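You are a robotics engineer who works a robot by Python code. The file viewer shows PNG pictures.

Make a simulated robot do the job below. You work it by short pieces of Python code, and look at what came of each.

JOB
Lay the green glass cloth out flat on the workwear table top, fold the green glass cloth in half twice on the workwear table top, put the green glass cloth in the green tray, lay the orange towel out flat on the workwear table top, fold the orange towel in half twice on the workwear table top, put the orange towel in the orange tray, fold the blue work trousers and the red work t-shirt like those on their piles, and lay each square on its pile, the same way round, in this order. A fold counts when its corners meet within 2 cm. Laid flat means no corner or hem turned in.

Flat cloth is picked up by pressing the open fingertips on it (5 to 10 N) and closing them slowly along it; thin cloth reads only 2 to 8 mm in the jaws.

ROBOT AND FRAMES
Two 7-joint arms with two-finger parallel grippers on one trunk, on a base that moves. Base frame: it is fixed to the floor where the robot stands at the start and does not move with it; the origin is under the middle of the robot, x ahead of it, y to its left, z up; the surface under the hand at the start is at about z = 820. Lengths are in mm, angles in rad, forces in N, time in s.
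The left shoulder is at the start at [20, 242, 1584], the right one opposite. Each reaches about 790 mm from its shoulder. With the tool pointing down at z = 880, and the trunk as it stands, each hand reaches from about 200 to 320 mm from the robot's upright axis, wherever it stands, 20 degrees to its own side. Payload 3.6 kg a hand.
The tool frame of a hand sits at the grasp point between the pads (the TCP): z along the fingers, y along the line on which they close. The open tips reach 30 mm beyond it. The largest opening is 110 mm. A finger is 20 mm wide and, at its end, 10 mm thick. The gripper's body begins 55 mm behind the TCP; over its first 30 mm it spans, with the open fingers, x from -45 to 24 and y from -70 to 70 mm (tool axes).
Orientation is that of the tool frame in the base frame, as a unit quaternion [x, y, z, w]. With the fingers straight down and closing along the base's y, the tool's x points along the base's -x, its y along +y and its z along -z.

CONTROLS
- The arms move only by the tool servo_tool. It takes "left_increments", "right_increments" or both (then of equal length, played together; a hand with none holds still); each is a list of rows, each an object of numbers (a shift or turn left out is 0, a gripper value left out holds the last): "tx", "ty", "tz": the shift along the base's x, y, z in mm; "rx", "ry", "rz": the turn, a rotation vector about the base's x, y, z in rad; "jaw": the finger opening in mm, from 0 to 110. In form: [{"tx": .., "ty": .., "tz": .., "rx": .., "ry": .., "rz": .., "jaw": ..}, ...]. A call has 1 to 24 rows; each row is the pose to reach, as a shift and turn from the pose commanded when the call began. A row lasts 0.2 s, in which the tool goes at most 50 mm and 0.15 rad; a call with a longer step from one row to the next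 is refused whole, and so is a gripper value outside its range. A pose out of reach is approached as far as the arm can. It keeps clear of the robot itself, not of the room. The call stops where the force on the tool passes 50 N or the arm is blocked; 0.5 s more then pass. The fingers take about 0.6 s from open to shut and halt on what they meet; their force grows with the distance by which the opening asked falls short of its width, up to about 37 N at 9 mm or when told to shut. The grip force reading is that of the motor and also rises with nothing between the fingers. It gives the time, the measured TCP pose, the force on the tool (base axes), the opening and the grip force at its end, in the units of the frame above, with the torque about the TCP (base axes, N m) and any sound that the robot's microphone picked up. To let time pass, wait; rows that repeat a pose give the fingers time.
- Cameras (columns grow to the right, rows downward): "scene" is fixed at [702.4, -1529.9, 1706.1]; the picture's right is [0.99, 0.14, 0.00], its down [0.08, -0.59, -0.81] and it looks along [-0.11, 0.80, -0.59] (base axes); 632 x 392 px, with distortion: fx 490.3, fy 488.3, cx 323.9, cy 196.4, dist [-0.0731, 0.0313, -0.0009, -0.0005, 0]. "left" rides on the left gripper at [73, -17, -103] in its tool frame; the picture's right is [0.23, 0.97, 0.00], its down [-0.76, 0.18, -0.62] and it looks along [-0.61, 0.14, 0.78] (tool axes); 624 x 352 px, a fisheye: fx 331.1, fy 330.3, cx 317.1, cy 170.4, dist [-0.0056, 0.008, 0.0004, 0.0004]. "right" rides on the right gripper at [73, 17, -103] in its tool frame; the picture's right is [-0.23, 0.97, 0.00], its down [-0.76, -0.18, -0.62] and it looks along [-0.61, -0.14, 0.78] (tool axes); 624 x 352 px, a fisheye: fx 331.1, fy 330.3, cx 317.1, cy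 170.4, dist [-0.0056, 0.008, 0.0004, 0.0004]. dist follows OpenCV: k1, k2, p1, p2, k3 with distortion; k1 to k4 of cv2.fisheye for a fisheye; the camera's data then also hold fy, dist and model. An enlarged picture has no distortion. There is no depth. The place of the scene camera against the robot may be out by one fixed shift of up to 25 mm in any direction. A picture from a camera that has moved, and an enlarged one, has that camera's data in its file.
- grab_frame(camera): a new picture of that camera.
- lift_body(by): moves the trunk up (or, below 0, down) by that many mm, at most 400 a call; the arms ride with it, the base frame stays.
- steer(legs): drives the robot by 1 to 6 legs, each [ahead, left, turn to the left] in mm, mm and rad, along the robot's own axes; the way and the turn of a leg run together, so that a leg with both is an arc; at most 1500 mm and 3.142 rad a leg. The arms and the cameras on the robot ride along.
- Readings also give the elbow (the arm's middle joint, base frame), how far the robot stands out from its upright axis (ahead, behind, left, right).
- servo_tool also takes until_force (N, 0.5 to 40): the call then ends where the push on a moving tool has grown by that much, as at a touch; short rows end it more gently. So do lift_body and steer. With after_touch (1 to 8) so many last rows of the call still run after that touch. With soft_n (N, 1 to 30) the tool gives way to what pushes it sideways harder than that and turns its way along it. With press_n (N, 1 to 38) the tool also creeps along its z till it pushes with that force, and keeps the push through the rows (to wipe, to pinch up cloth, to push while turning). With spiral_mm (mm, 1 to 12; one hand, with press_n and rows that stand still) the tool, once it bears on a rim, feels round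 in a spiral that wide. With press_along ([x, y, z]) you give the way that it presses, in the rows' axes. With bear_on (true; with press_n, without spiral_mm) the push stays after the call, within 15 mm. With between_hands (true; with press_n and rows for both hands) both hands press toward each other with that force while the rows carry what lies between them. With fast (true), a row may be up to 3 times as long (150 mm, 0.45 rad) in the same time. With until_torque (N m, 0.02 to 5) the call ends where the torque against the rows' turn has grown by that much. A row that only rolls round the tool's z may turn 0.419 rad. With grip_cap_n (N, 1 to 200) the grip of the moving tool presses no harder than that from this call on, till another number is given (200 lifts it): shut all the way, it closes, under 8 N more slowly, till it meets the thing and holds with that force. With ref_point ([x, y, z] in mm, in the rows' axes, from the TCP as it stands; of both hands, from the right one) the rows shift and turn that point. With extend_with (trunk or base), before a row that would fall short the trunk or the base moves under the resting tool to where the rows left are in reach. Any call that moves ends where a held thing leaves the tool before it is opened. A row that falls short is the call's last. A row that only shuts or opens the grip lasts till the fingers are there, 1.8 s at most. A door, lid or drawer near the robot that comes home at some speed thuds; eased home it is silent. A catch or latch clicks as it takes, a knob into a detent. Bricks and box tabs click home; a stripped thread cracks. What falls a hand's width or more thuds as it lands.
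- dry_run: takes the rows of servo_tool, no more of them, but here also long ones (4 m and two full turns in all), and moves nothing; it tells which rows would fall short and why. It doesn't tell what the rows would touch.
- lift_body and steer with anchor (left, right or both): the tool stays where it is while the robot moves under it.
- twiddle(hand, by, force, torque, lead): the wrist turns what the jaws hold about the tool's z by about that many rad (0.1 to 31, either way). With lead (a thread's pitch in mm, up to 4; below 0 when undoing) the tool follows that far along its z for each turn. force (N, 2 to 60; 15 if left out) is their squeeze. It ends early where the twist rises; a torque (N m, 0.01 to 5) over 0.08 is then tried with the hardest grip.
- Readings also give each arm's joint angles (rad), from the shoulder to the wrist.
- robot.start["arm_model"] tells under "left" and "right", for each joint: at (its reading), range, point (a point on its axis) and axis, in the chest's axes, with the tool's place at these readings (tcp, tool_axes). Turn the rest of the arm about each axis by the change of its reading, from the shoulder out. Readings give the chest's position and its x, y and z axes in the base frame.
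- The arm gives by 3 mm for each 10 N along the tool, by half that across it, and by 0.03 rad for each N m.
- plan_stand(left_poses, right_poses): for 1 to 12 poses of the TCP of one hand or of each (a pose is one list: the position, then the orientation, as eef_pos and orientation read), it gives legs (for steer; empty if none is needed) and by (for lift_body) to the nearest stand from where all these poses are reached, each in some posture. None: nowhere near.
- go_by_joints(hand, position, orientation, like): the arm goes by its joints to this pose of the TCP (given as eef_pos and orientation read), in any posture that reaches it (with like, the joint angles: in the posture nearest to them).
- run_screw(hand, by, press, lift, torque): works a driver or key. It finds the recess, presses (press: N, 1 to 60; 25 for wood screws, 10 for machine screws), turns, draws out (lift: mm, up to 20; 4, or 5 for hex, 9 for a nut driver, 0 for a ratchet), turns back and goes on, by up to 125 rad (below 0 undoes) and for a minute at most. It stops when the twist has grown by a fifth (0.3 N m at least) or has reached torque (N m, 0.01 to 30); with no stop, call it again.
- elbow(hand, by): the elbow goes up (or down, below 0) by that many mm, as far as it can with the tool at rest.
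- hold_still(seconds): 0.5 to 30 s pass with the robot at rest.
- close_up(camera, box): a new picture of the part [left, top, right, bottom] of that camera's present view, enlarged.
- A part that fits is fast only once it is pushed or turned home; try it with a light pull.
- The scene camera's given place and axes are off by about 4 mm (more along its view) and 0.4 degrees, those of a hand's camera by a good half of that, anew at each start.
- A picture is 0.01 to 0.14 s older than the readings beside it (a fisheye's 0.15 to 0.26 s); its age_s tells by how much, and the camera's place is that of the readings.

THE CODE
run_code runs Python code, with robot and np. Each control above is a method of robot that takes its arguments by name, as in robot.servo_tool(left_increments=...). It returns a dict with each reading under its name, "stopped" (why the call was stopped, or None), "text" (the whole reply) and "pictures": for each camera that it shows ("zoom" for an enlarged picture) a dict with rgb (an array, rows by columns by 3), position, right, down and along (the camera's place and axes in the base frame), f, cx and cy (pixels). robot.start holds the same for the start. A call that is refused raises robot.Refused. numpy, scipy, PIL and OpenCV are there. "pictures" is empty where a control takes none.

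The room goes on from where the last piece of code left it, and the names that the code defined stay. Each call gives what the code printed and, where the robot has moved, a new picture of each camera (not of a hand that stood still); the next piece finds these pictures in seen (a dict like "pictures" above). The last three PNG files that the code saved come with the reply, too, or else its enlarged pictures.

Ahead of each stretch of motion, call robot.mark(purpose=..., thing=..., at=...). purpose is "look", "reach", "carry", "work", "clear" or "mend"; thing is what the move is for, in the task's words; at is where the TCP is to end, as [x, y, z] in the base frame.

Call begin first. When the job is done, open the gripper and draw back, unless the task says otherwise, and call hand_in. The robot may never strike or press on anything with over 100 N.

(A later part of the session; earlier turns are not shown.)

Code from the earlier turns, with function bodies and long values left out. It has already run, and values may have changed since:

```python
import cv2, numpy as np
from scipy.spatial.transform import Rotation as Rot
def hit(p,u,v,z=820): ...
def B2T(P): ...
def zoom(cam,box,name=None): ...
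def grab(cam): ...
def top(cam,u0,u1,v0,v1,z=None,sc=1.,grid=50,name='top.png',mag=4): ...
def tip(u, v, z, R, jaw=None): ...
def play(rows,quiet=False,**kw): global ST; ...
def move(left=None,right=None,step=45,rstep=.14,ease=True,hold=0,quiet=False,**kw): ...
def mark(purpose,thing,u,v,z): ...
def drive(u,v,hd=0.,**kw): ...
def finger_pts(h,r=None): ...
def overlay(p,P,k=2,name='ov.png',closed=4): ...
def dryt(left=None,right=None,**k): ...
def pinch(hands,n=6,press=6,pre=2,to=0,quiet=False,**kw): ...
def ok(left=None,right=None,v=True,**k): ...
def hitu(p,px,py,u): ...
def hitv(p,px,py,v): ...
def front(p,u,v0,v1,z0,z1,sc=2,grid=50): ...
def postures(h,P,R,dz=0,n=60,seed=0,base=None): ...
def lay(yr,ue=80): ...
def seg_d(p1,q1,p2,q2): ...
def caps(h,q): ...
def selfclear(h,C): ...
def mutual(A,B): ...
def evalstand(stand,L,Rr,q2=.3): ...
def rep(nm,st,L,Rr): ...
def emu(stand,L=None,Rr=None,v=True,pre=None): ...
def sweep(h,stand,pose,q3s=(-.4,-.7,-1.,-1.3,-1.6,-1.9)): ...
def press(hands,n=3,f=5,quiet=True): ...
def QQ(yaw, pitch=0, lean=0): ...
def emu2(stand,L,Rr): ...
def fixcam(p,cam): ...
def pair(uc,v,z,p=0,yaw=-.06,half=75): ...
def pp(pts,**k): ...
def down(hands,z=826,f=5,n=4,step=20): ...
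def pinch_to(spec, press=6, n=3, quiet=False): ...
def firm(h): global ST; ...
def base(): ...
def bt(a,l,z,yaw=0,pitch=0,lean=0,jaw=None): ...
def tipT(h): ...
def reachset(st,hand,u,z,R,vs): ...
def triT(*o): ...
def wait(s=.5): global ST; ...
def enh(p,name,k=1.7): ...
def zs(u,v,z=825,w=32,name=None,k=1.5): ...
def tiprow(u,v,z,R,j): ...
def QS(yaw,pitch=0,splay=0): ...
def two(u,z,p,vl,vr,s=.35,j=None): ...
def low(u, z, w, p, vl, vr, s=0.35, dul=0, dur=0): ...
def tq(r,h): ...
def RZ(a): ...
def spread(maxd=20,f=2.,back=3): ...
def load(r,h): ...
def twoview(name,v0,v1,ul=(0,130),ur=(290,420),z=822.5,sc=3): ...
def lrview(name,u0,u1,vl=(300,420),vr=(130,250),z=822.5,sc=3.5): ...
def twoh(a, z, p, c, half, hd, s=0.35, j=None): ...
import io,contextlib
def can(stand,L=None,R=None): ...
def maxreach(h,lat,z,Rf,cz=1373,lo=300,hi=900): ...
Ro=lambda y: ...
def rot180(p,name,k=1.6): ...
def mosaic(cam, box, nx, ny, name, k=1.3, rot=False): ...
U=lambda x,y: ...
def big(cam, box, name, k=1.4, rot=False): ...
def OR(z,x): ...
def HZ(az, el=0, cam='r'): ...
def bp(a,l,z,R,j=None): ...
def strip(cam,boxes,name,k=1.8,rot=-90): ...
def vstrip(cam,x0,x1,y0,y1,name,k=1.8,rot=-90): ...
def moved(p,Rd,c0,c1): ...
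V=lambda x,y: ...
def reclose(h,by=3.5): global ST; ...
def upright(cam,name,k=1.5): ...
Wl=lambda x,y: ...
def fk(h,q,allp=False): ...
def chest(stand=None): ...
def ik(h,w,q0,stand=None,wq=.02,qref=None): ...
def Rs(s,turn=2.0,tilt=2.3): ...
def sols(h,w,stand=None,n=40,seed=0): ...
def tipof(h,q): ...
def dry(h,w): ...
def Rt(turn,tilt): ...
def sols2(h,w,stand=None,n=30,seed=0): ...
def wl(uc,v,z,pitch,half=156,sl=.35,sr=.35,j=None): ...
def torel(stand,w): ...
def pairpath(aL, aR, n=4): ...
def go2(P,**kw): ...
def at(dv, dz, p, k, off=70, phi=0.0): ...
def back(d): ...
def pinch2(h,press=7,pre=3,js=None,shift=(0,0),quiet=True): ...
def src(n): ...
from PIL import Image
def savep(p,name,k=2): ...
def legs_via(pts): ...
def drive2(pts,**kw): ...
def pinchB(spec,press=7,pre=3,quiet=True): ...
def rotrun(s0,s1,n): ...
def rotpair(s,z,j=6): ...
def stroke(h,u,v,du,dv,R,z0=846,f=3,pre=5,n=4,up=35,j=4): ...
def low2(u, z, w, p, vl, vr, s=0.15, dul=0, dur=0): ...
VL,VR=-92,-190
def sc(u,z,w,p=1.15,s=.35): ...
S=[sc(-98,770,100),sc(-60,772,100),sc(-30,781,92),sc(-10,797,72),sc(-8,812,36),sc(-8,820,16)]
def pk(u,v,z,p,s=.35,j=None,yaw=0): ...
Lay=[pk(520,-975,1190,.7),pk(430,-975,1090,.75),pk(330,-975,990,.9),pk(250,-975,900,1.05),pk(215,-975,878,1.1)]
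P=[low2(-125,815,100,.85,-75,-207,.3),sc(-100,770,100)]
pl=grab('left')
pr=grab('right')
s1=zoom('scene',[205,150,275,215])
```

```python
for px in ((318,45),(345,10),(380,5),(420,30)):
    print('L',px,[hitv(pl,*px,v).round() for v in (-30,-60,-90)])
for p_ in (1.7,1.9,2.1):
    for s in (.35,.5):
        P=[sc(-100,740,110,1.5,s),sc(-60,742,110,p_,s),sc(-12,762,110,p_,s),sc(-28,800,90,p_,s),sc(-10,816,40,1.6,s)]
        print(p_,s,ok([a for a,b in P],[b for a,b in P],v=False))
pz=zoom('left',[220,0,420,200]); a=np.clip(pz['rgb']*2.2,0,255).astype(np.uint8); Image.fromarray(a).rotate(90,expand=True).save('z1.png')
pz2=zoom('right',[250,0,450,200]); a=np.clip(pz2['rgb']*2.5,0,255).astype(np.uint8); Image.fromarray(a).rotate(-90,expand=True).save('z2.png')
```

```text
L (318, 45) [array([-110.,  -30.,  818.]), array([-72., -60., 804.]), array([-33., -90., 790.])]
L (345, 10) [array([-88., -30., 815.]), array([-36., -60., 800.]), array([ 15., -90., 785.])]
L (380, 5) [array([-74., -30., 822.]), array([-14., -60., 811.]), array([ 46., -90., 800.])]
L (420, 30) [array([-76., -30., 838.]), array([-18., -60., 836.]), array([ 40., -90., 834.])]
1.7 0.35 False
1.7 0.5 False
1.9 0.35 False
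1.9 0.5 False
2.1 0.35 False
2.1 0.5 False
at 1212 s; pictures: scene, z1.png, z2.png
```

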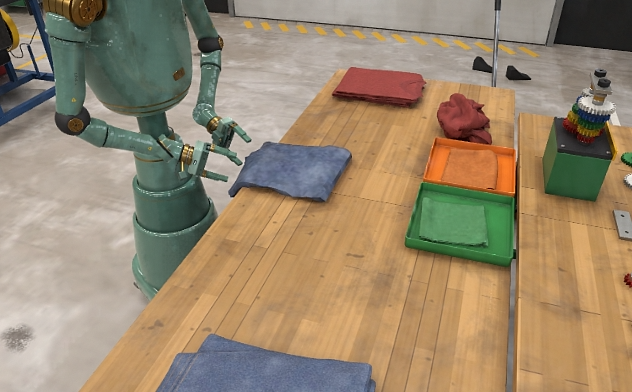

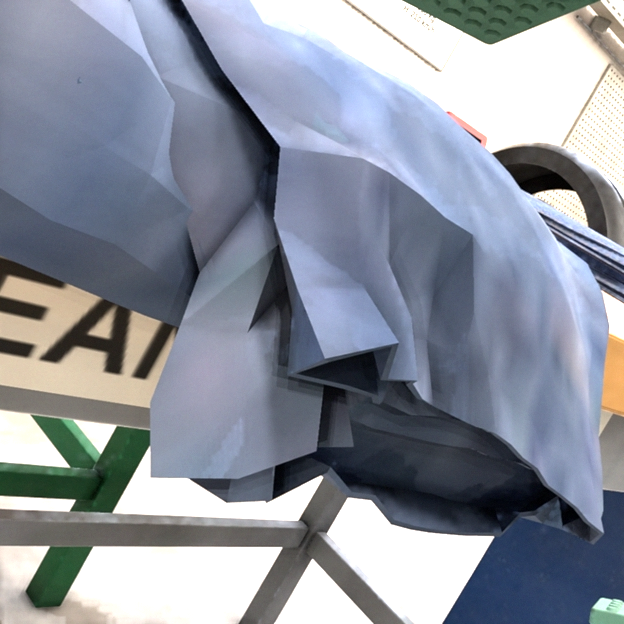

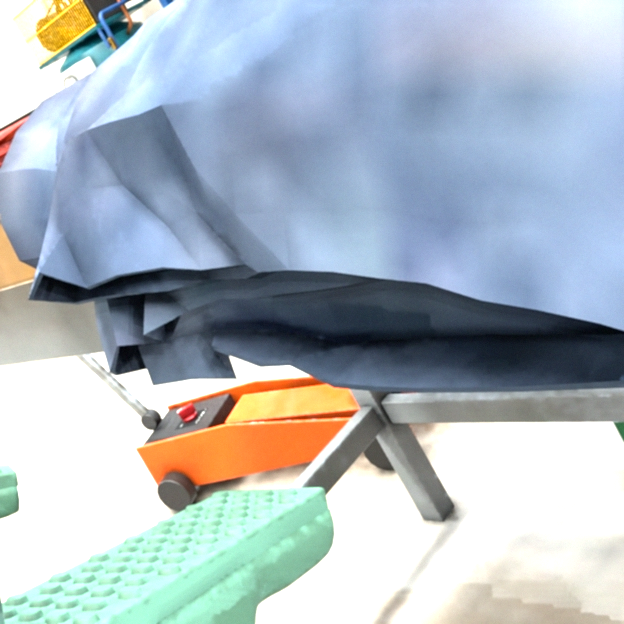

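```python
for p_ in (1.2,1.3,1.4,1.5):
    for s in (.25,.35,.5):
        P=[sc(-100,746,110,p_,s),sc(-50,744,110,p_,s),sc(-18,750,110,p_,s),sc(-40,795,90,p_,s),sc(-10,816,40,p_,s)]
        print(p_,s,ok([a for a,b in P],[b for a,b in P],v=False),end='; ')
P=[sc(-100,746,110,1.4,.35),sc(-50,744,110,1.4,.35),sc(-18,750,110,1.4,.35)]
ok([a for a,b in P],[b for a,b in P])
```

```text
1.2 0.25 True; 1.2 0.35 True; 1.2 0.5 True; 1.3 0.25 True; 1.3 0.35 True; 1.3 0.5 True; 1.4 0.25 False; 1.4 0.35 True; 1.4 0.5 True; 1.5 0.25 False; 1.5 0.35 True; 1.5 0.5 True;
at 1212 s; pictures: scene
```

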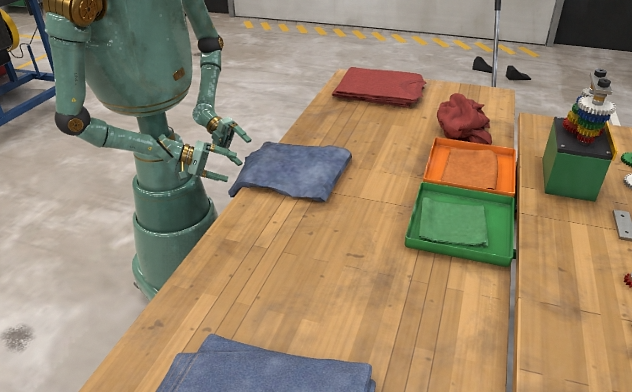

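```python
mark('reach','blue work trousers',-70,-85,850)
p_=1.5
P=[sc(-95,750,110,p_),sc(-22,750,110,p_)]
r=go2(P,step=25,quiet=True)
P=[sc(-20,764,110,p_),sc(-30,783,106,p_),sc(-40,799,96,p_)]
r=go2(P,step=10,hold=2)
pz=zoom('left',[180,0,420,240]); a=np.clip(pz['rgb']*2.2,0,255).astype(np.uint8); Image.fromarray(a).rotate(90,expand=True).save('z1.png')
pz2=zoom('right',[230,0,470,240]); a=np.clip(pz2['rgb']*2.5,0,255).astype(np.uint8); Image.fromarray(a).rotate(-90,expand=True).save('z2.png')
s1=zoom('scene',[205,145,275,205]); enh(s1,'z3.png',1.8)
```

```text
L T [-65.4 -81.  849.1] ypr [-1.91  0.02  1.5 ] F [-0.7  0.5 -0.5] w 95.5 gf 0.1 elb [-319.  168. 1074.]
R T [ -64.1 -199.6  849.6] ypr [ 1.92  0.02 -1.51] F [ 0.1 -0.6 -0.7] w 96.3 gf 0.1 elb [-361. -433. 1065.]
base [-396.7 -149.9] 0.003 chest z 1376.7 t 1215.5 stopped None
  > left joints allow a turn about the tool's z of: [4.189, -1.745] | right joints allow a turn about the tool's z of: [1.745, -4.538] | stops so far: 1
at 1216 s; pictures: scene, right, left, z1.png, z2.png, z3.png
```

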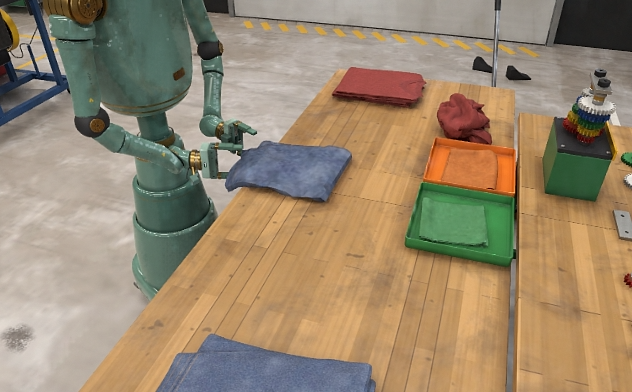

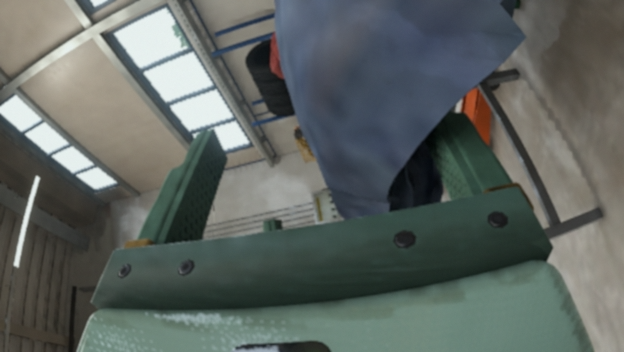

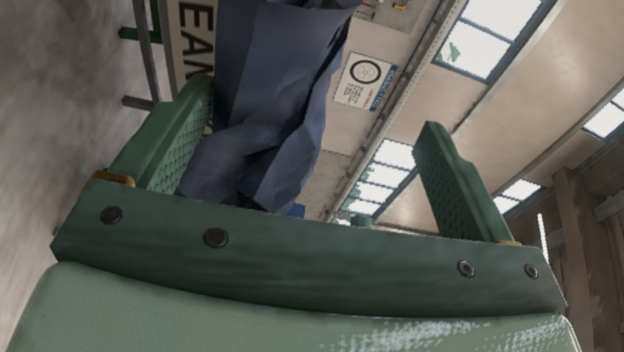

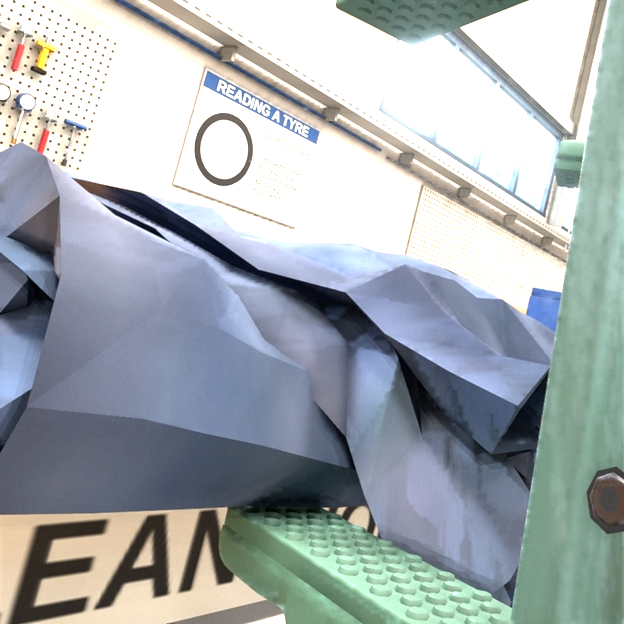

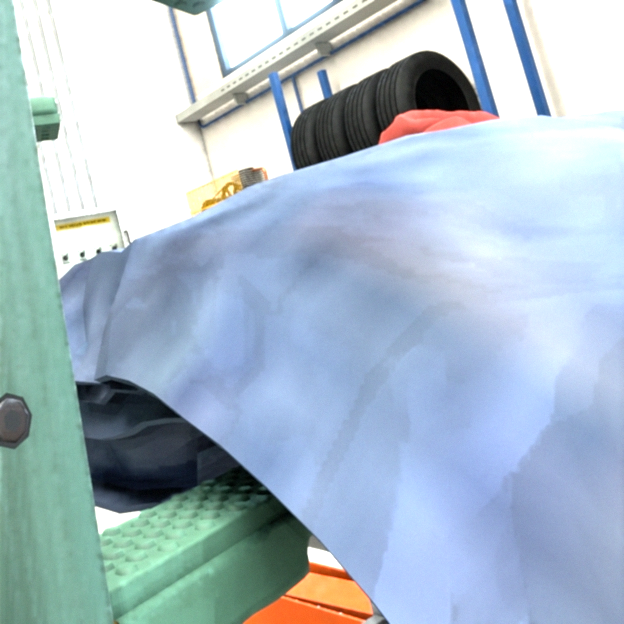

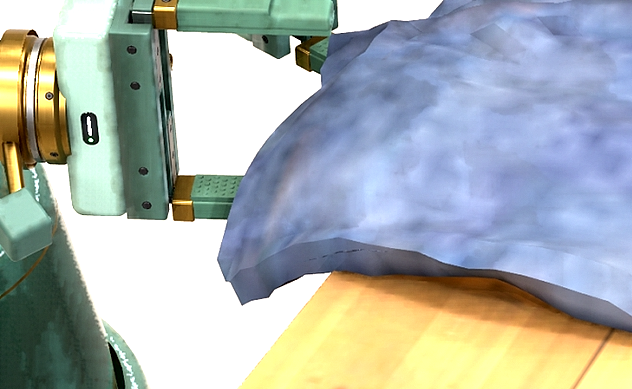

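```python
P=[sc(-26,810,84,1.45),sc(-10,818,64,1.4),sc(-9,821,44,1.35)]
r=go2(P,step=10,quiet=True)
a,b=sc(-9,822,14,1.35)
rows={'left':[(a[0],a[1],0.)]*3,'right':[(b[0],b[1],0.)]*3}
r=play(rows)
pz=zoom('left',[190,0,410,220]); a=np.clip(pz['rgb']*2.2,0,255).astype(np.uint8); Image.fromarray(a).rotate(90,expand=True).save('z1.png')
pz2=zoom('right',[200,0,420,220]); a=np.clip(pz2['rgb']*2.5,0,255).astype(np.uint8); Image.fromarray(a).rotate(-90,expand=True).save('z2.png')
s1=zoom('scene',[205,135,295,205]); enh(s1,'z3.png',1.8)
```

```text
L T [-34.8 -84.  836.3] ypr [-1.91  0.08  1.37] F [-1.  -2.9  2. ] w 12.5 gf 35.2 elb [-296.  167. 1079.]
R T [ -36.2 -200.1  836.4] ypr [ 1.92  0.07 -1.37] F [-1.6  1.5  2.8] w 18.8 gf 37.0 elb [-347. -432. 1064.]
base [-396.7 -149.9] 0.003 chest z 1376.7 t 1219.0 stopped None
  > left joints allow a turn about the tool's z of: [4.538, -1.92] | right joints allow a turn about the tool's z of: [1.92, -4.538] | stops so far: 1
at 1219 s; pictures: scene, right, left, z1.png, z2.png, z3.png
```

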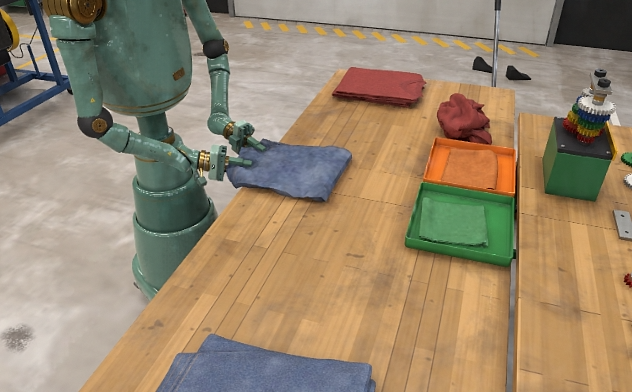

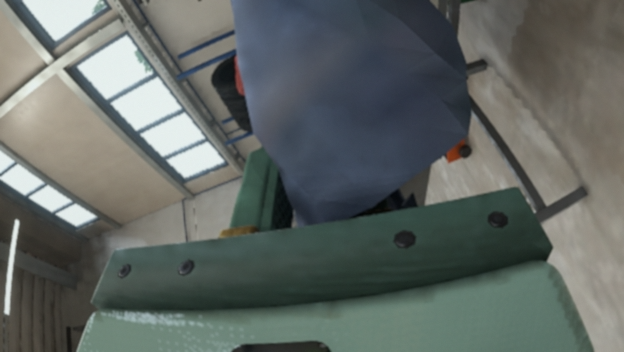

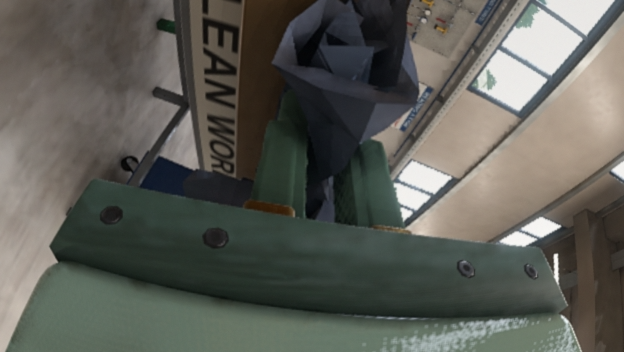

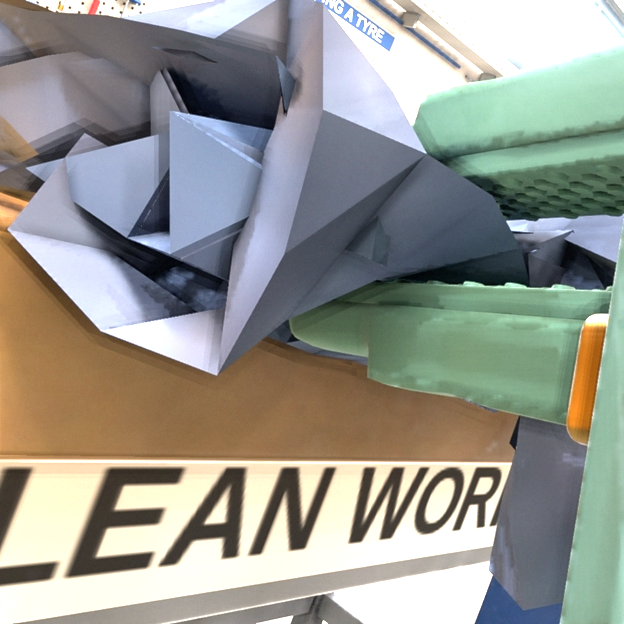

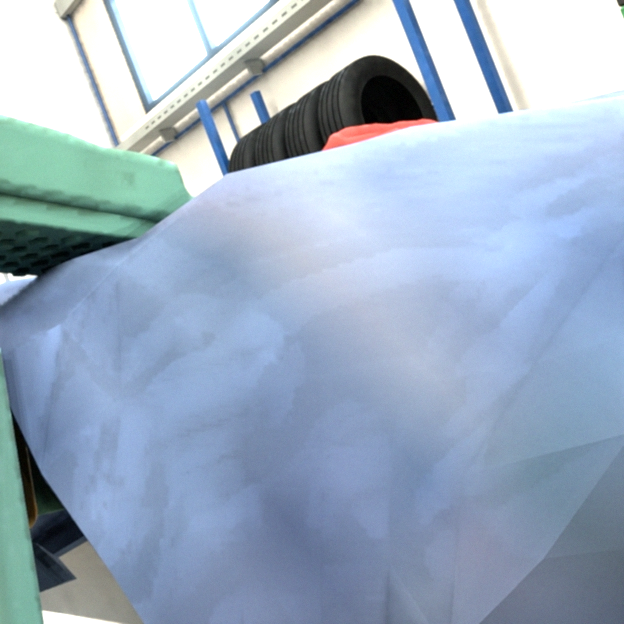

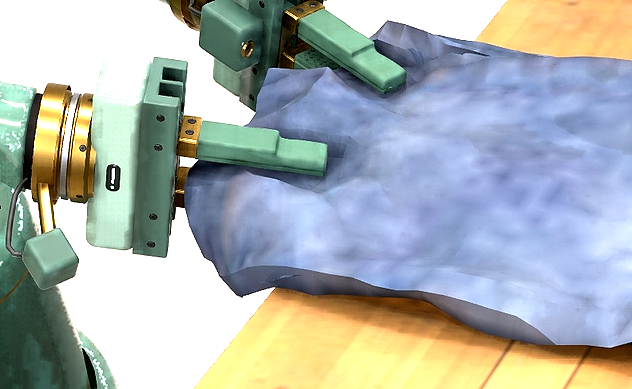

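```python
def pk(u,v,z,p,s=.35,j=None,yaw=0,half=49):
    A=Rot.from_rotvec([0,0,yaw]); d=half*np.array([-np.sin(yaw),np.cos(yaw)])
    return tip(u+d[0],v+d[1],z,A*QS(-1.57,p,-s),j),tip(u-d[0],v-d[1],z,A*QS(1.57,p,s),j)
print(tipT('left'),tipT('right'))
mark('carry','blue work trousers',150,-160,1240)
P=[pk(0,-141,865,1.3),pk(35,-145,950,1.1),pk(105,-165,1070,.85),pk(165,-200,1160,.65),pk(175,-225,1225,.6)]
r=go2(P,step=35,hold=4)
s1=zoom('scene',[230,20,390,220]); enh(s1,'z3.png',1.6)
```

```text
[ -7.26 -94.25 830.19] [  -8.66 -189.71  830.46]
L T [ 160.5 -166.6 1248.5] ypr [-1.78  0.29  0.62] F [ 0.7 -3.7 -3.4] w 12.6 gf 33.8 elb [ -68.  132. 1279.]
R T [ 158.7 -284.9 1248.9] ypr [ 1.78  0.29 -0.63] F [-0.5  3.7 -2.8] w 17.5 gf 31.7 elb [-118. -510. 1232.]
base [-396.7 -149.9] 0.003 chest z 1374.7 t 1223.0 stopped None
  > left joints allow a turn about the tool's z of: [2.967, -3.316] | right joints allow a turn about the tool's z of: [3.316, -2.618] | stops so far: 1
at 1224 s; pictures: scene, right, left, z3.png
```

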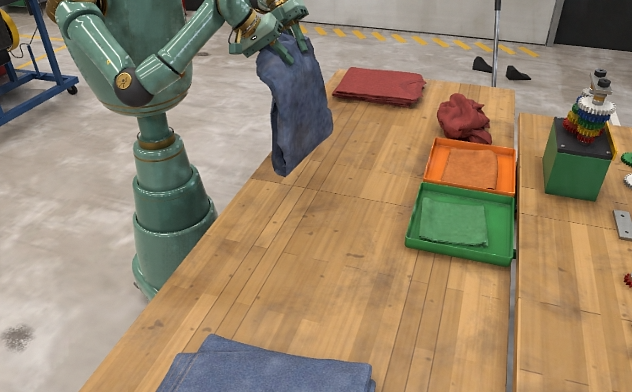

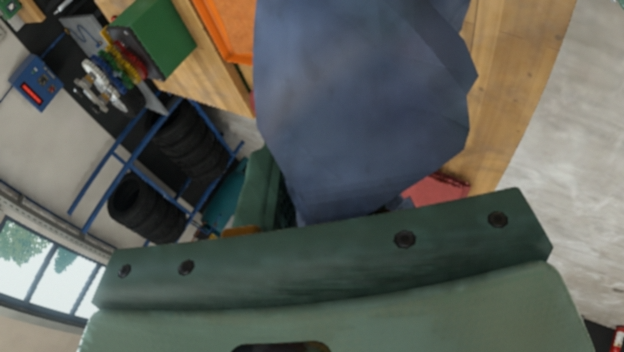

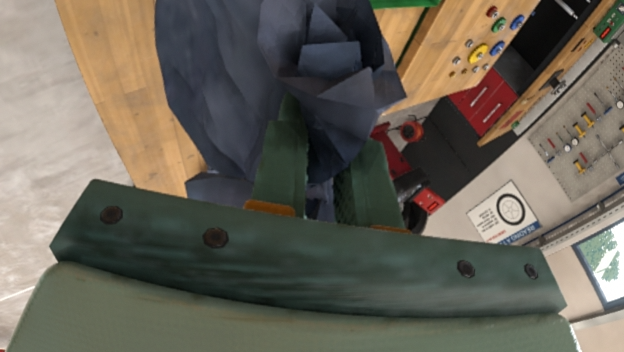

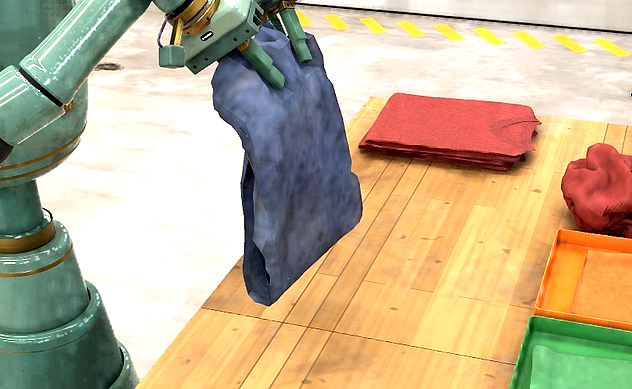

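```python
tl=top('scene',100,620,-1000,-760,z=858,sc=2,name='z1.png')
print('bottom corners',[hitu(s1,*px,u).round() for px in ((268,305),(362,215)) for u in (190,215)])
st=(-150,-845,0,1376)
Lay=[pk(420,-922,1225,.6),pk(530,-945,1215,.75),pk(535,-945,1170,.75),pk(430,-945,1120,.8),pk(330,-945,1030,.95),pk(265,-945,930,1.1),pk(244,-945,885,1.2),pk(200,-945,885,1.2)]
with contextlib.redirect_stdout(io.StringIO()) as f: emu2(st,[a for a,b in Lay],[b for a,b in Lay])
print(f.getvalue())
```

```text
bottom corners [array([ 190., -377.,  953.]), array([ 215., -433.,  994.]), array([190.,  68., 867.]), array([215., -12., 912.])]
(-150, -845, 0, 1376) every row is in reach;
at 1224 s; pictures: scene, z1.png
```

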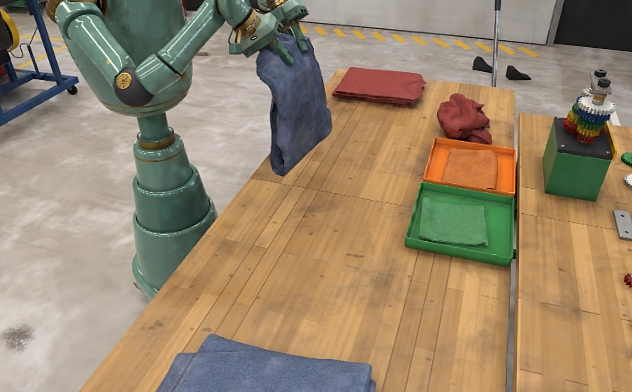

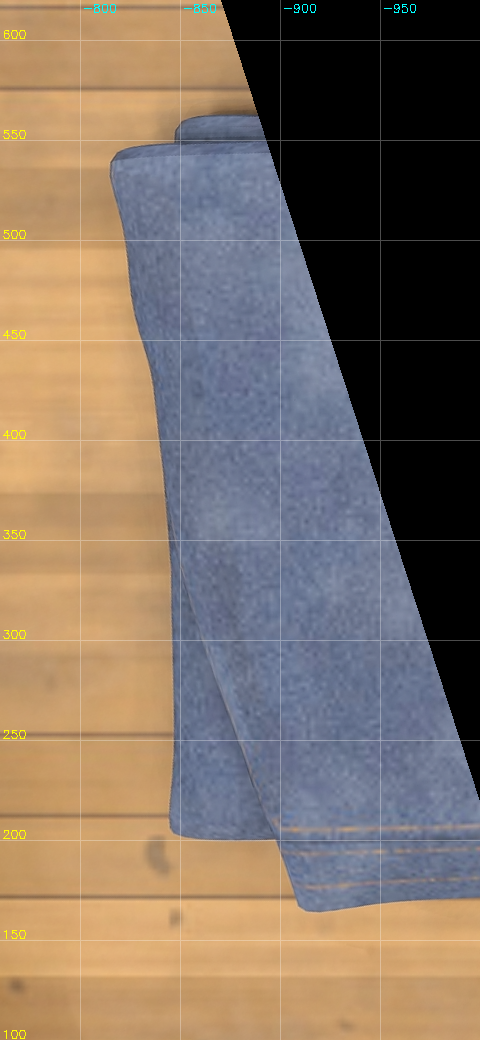

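```python
mark('carry','blue work trousers',490,-895,1230)
r=drive(-150,-845,0)
r=go2([pk(505,-945,1215,.7)],step=25,hold=5)
s1=zoom('scene',[250,100,560,392]); enh(s1,'z3.png',1.5)
```

```text
L T [ 414.9 -855.6 1248.2] ypr [-1.77  0.29  0.62] F [-1.  -2.8 -3.7] w 12.6 gf 34.2 elb [ 185. -560. 1281.]
R T [ 413.7 -974.2 1249.1] ypr [ 1.79  0.29 -0.63] F [ 0.2  2.9 -3.9] w 17.4 gf 31.7 elb [  138. -1201.  1230.]
base [-142.  -837.3] 0.008 chest z 1376.1 t 1228.7 stopped None
  > stops so far: 1
L T [ 486.4 -884.8 1234.6] ypr [-1.8   0.27  0.73] F [ 1.1 -2.2 -3.5] w 12.6 gf 34.1 elb [ 188. -609. 1291.]
R T [  488.1 -1003.3  1235.7] ypr [ 1.8   0.27 -0.73] F [ 0.1  1.3 -2.3] w 17.4 gf 32.2 elb [  146. -1186.  1232.]
base [-142.1 -837.1] 0.008 chest z 1375.6 t 1231.3 stopped None
  > left joints allow a turn about the tool's z of: [2.793, -3.665] | right joints allow a turn about the tool's z of: [4.189, -2.443] | stops so far: 1
at 1232 s; pictures: scene, right, left, z3.png
```

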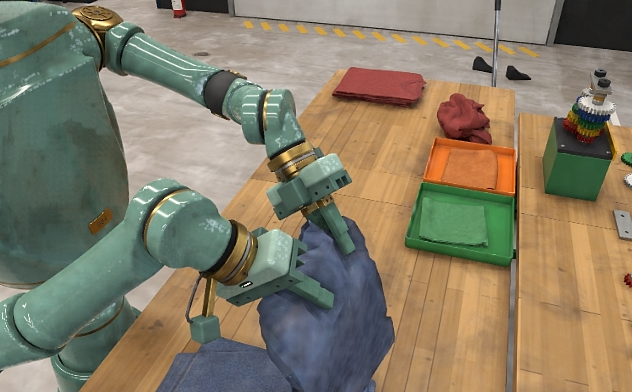

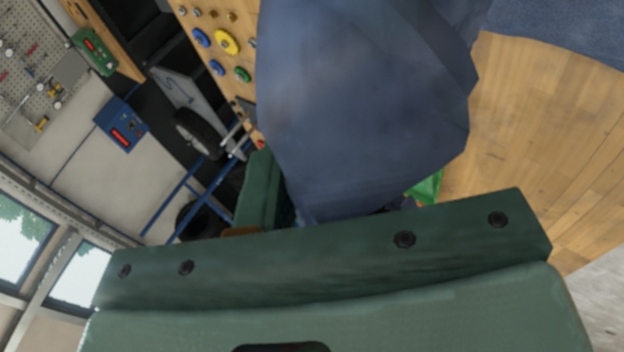

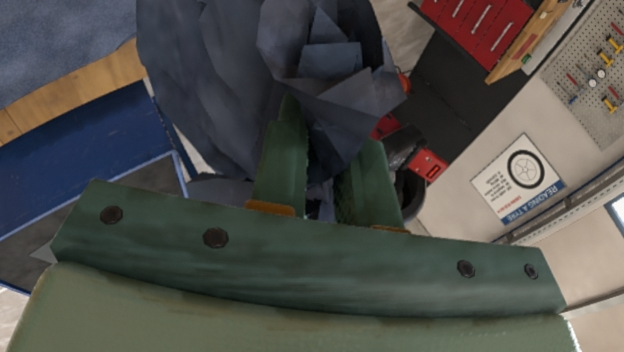

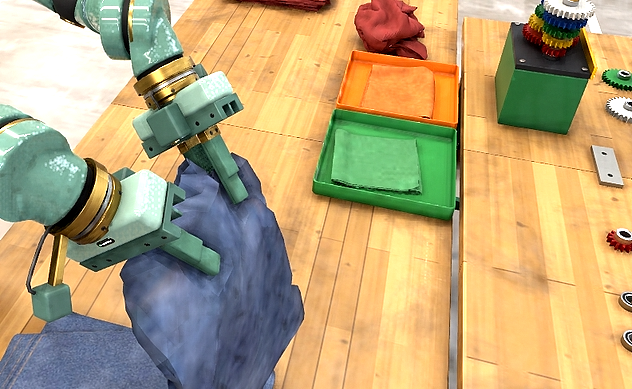

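```python
mark('carry','blue work trousers',380,-890,1120)
P=[pk(508,-945,1170,.72),pk(470,-945,1145,.75),pk(400,-945,1108,.85)]
r=go2(P,step=20,hold=3)
s1=zoom('scene',[180,170,480,392]); enh(s1,'z3.png',1.5)
```

```text
L T [ 379.1 -885.1 1127.9] ypr [-1.84  0.23  0.88] F [ 0.2 -2.5 -2. ] w 12.5 gf 33.5 elb [ 133. -559. 1188.]
R T [  377.1 -1004.   1127. ] ypr [ 1.84  0.23 -0.87] F [ 0.6  2.1 -3.6] w 17.3 gf 30.9 elb [   32. -1232.  1143.]
base [-142.1 -837.1] 0.008 chest z 1375.4 t 1235.1 stopped None
  > left joints allow a turn about the tool's z of: [4.189, -1.745] | right joints allow a turn about the tool's z of: [2.443, -3.84] | stops so far: 1
at 1235 s; pictures: scene, right, left, z3.png
```

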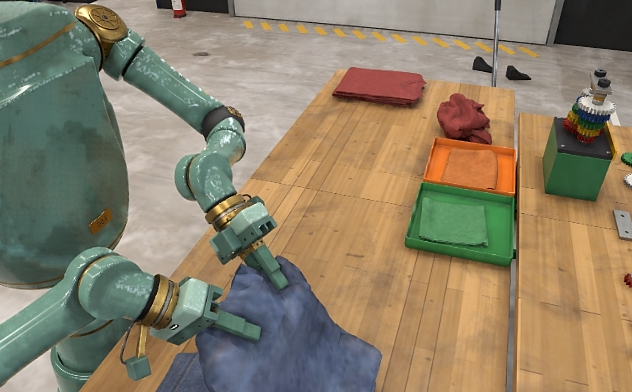

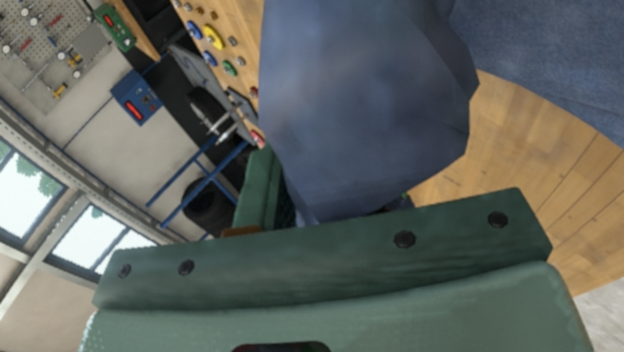

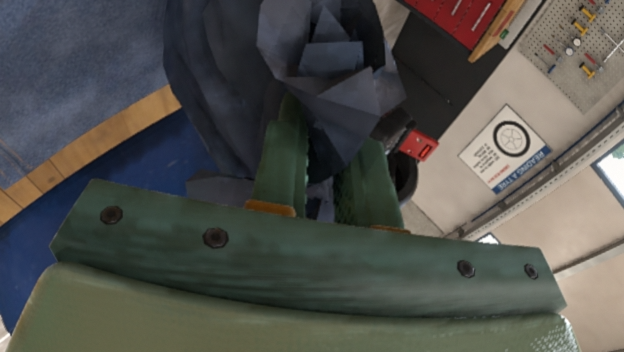

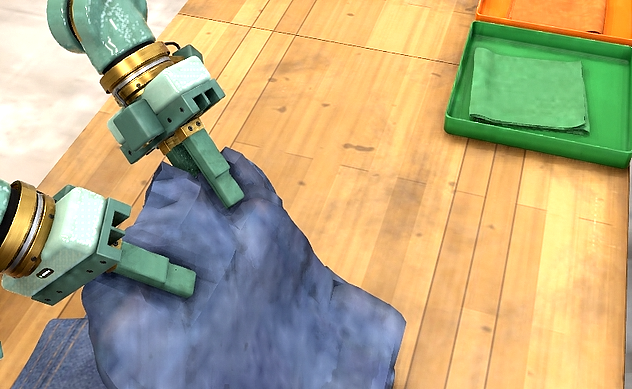

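```python
s2=zoom('scene',[320,325,420,392]); enh(s2,'z1.png',1.6)
for px in ((405,320),(393,385),(335,280)):
    print(px,[B2T(hit(s1,*px,z)).round() for z in (870,900,930)])
```

```text
(405, 320) [array([ 558., -795.,  870.]), array([ 561., -816.,  900.]), array([ 564., -838.,  930.])]
(393, 385) [array([ 564., -878.,  870.]), array([ 567., -897.,  900.]), array([ 570., -915.,  930.])]
(335, 280) [array([ 466., -765.,  870.]), array([ 472., -788.,  900.]), array([ 479., -811.,  930.])]
at 1235 s; pictures: z1.png
```

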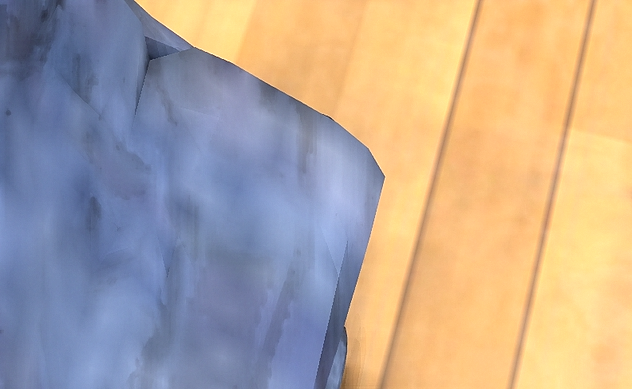

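```python
mark('carry','blue work trousers',222,-886,895)
P=[pk(340,-945,1055,.95),pk(290,-945,985,1.05),pk(258,-945,925,1.15),pk(246,-945,888,1.2)]
r=go2(P,step=25,hold=3)
s1=zoom('scene',[130,230,400,392]); enh(s1,'z3.png',1.5)
tl=top('scene',100,620,-1000,-760,z=885,sc=2,name='z1.png')
```

```text
!! left off by 5.1 0.008
!! right off by 7.1 0.023
L T [ 216.4 -884.7  901.9] ypr [-1.9   0.13  1.23] F [-1.2 -1.2  3.5] w 12.3 gf 34.2 elb [   2. -562. 1086.]
R T [  219.8 -1001.3   904.6] ypr [ 1.91  0.12 -1.24] F [ 0.   0.4 14.7] w 16.4 gf 29.6 elb [ -195. -1159.  1087.]
base [-142.1 -837.1] 0.008 chest z 1375.6 t 1238.6 stopped None
  > left joints allow a turn about the tool's z of: [4.363, -2.793] | right joints allow a turn about the tool's z of: [5.76, -4.538] | stops so far: 1
at 1239 s; pictures: scene, right, left, z3.png, z1.png
```

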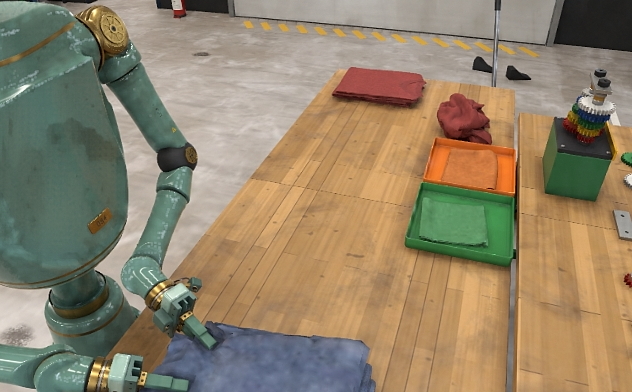

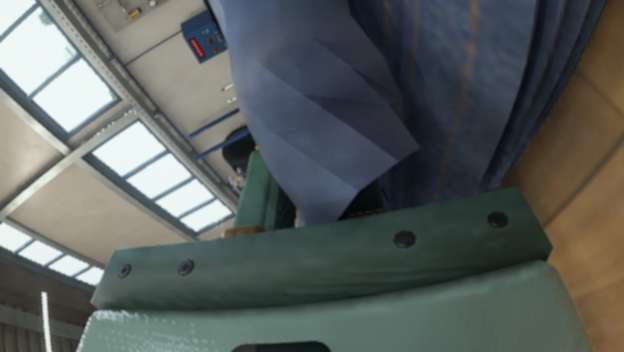

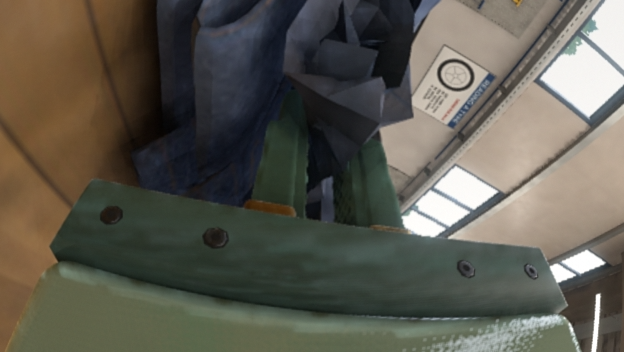

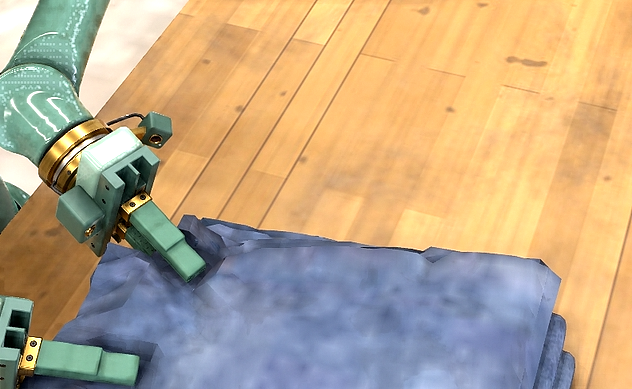

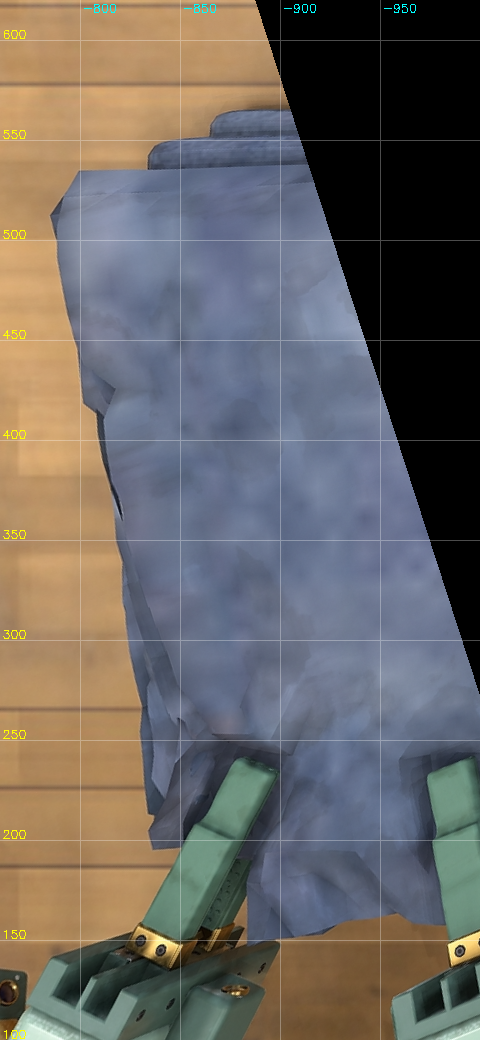

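```python
r=go2([pk(251,-951,898,1.2)],step=10,quiet=True); print(r['left_force'],r['right_force'])
mark('clear','blue work trousers',100,-880,960)
P=[pk(253,-951,906,1.2,j=34),pk(215,-951,912,1.25,j=36,half=62),pk(170,-951,918,1.25,j=40,half=78)]
r=go2(P,step=20,quiet=True)
P=[pk(130,-951,935,1.1,j=50,half=100,s=.4),pk(170,-951,1020,.45,j=80,half=135,s=.2)]
r=go2(P,hold=3)
a=top('left',120,620,-1150,-760,z=895,sc=2,grid=50,name='z1.png',mag=2)
b=top('right',120,620,-1150,-760,z=895,sc=2,grid=50,name='z2.png',mag=2)
```

```text
[-2.7, 0.1, 1.0] [-0.5, 6.7, 8.0]
!! right off by 6.1 0.022
8 rows: left hand would fall short: row 2, 3, 4, 5, 6, 7, 8 (row 2: the arm would meet the robot's body; short by 9.0 mm and 0.035 rad; another posture of the arm reaches the last pose; with extend_with the robot looks for a place from which the rows are in reach)
Traceback (most recent call last):
  File "code440", line 6, in <module>
    r=go2(P,hold=3)
  File "code321", line 7, in go2
    raise Exception('not in reach')
Exception: not in reach
at 1242 s; pictures: scene, right, left
```

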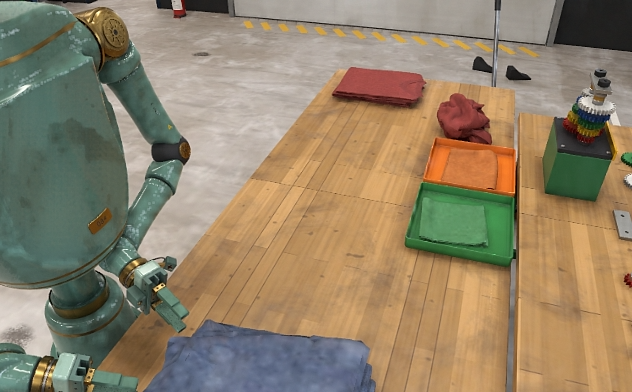

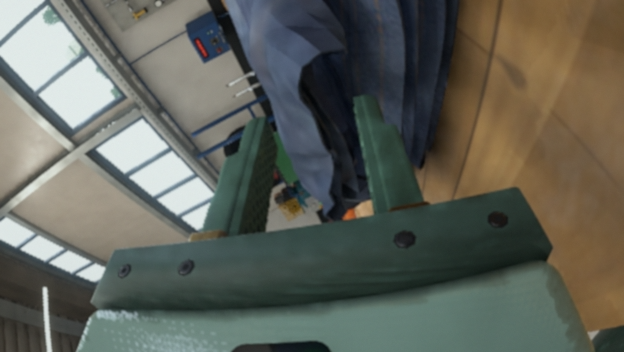

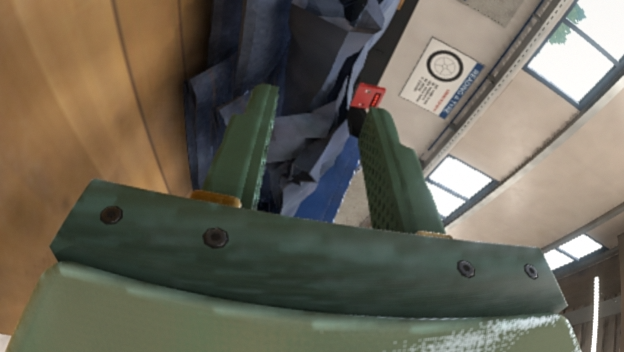

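```python
r=drive(-240,-837,0)
WL=[tip(110,-850,990,QS(-1.57,.8,-.3),60),tip(260,-850,1030,QS(-1.57,.25,-.1),100)]
WR=[tip(110,-1060,990,QS(1.57,.8,.3),60),tip(260,-1075,1030,QS(1.57,.25,.1),100)]
if ok(WL,WR): r=move(WL,WR,hold=3)
a=top('left',120,620,-1150,-760,z=895,sc=2,grid=50,name='z1.png',mag=2)
b=top('right',120,620,-1150,-760,z=895,sc=2,grid=50,name='z2.png',mag=2)
s1=zoom('scene',[140,300,290,392]); enh(s1,'z3.png',1.5)
```

```text
L T [  48.7 -866.1  925. ] ypr [-1.91  0.11  1.26] F [-0.5  1.   0.1] w 39.3 gf 0.0 elb [-134. -526. 1077.]
R T [   44.6 -1043.1   921.5] ypr [ 1.89  0.11 -1.25] F [-0.2 -1.   0. ] w 40.1 gf 0.1 elb [ -365. -1175.  1122.]
base [-240.9 -836.9] 0.002 chest z 1375.8 t 1244.1 stopped None
  > stops so far: 1
L T [ 252.8 -849.3 1056.7] ypr [-1.6   0.1   0.25] F [ 0.7 -0.5  1.1] w 99.6 gf 0.0 elb [  89. -569. 1279.]
R T [  253.4 -1079.2  1058.5] ypr [ 1.6   0.1  -0.25] F [0.1 0.1 0.5] w 100.0 gf 0.1 elb [  -34. -1248.  1180.]
base [-240.7 -836.9] 0.002 chest z 1375.9 t 1248.2 stopped None
  > left joints allow a turn about the tool's z of: [3.142, -2.793] | right joints allow a turn about the tool's z of: [3.84, -2.618] | stops so far: 1
at 1248 s; pictures: scene, right, left, z1.png, z2.png, z3.png
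```

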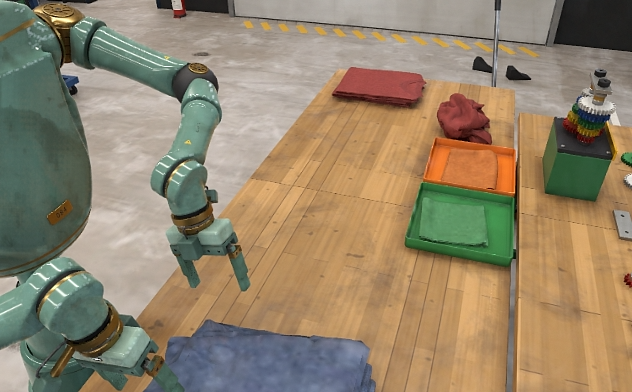

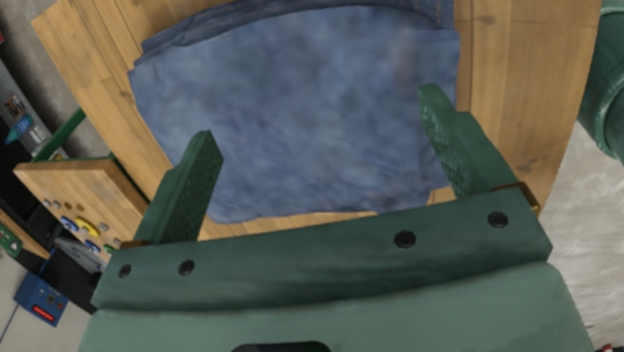

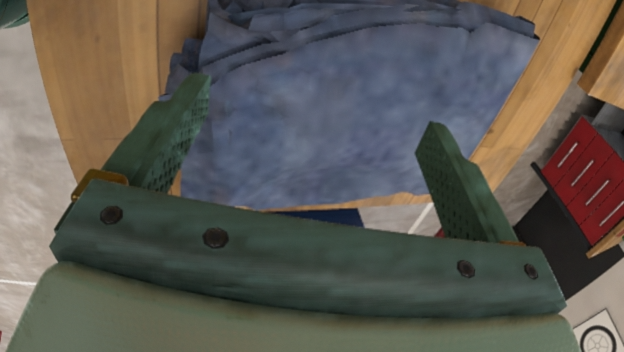

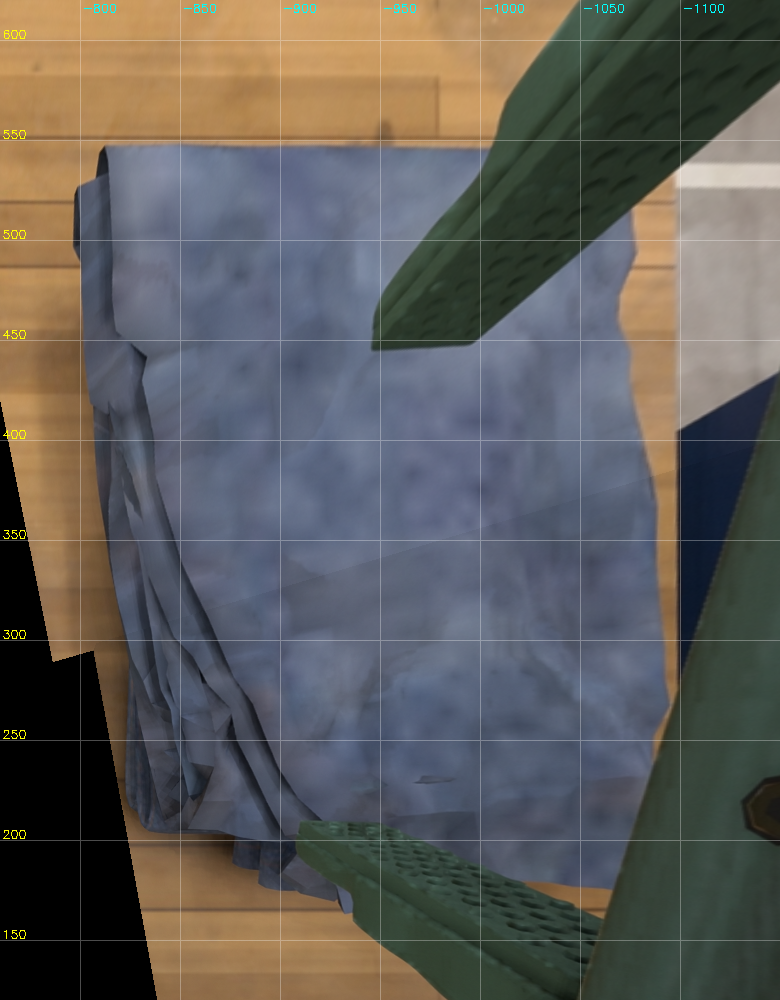

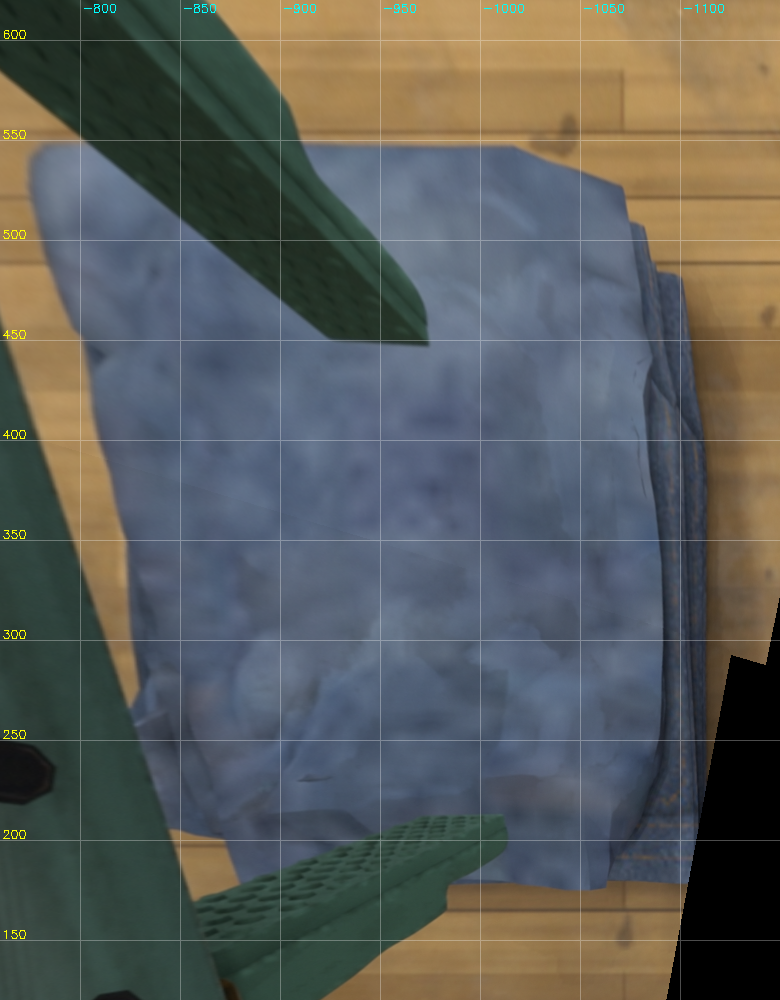

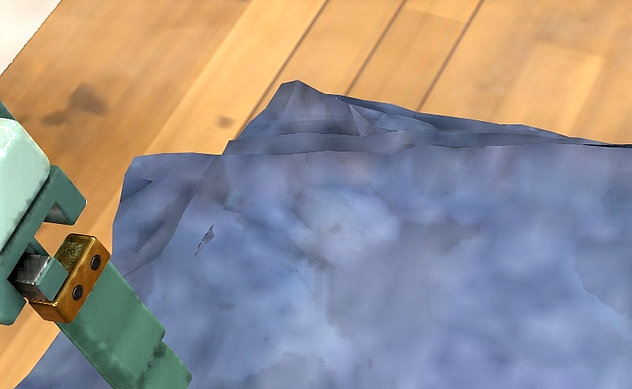

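```python
pz=zoom('left',[400,0,560,160]); enh(pz,'z3.png',1.8)
mark('look','blue work trousers',190,-830,1000)
W=[tip(185,-850,970,QS(-1.57,.1,-.3),110)]
if ok(W): r=move(W,hold=3)
pl=zoom('left',[230,20,410,200]); rot180(pl,'z1.png',2.0)
s1=zoom('scene',[150,322,220,366]); enh(s1,'z2.png',1.7)
```

```text
L T [ 181.8 -841.5  996. ] ypr [-1.6   0.3   0.11] F [-0.1 -0.   0.4] w 107.5 gf 0.1 elb [  58. -519. 1231.]
R T [  253.4 -1079.2  1058.5] ypr [ 1.6   0.1  -0.25] F [0.1 0.2 0. ] w 100.0 gf 0.1 elb [  -34. -1248.  1180.]
base [-240.7 -836.9] 0.002 chest z 1375.9 t 1249.4 stopped None
  > left joints allow a turn about the tool's z of: [2.967, -2.967] | stops so far: 1
at 1249 s; pictures: scene, left, z3.png, z1.png, z2.png
```

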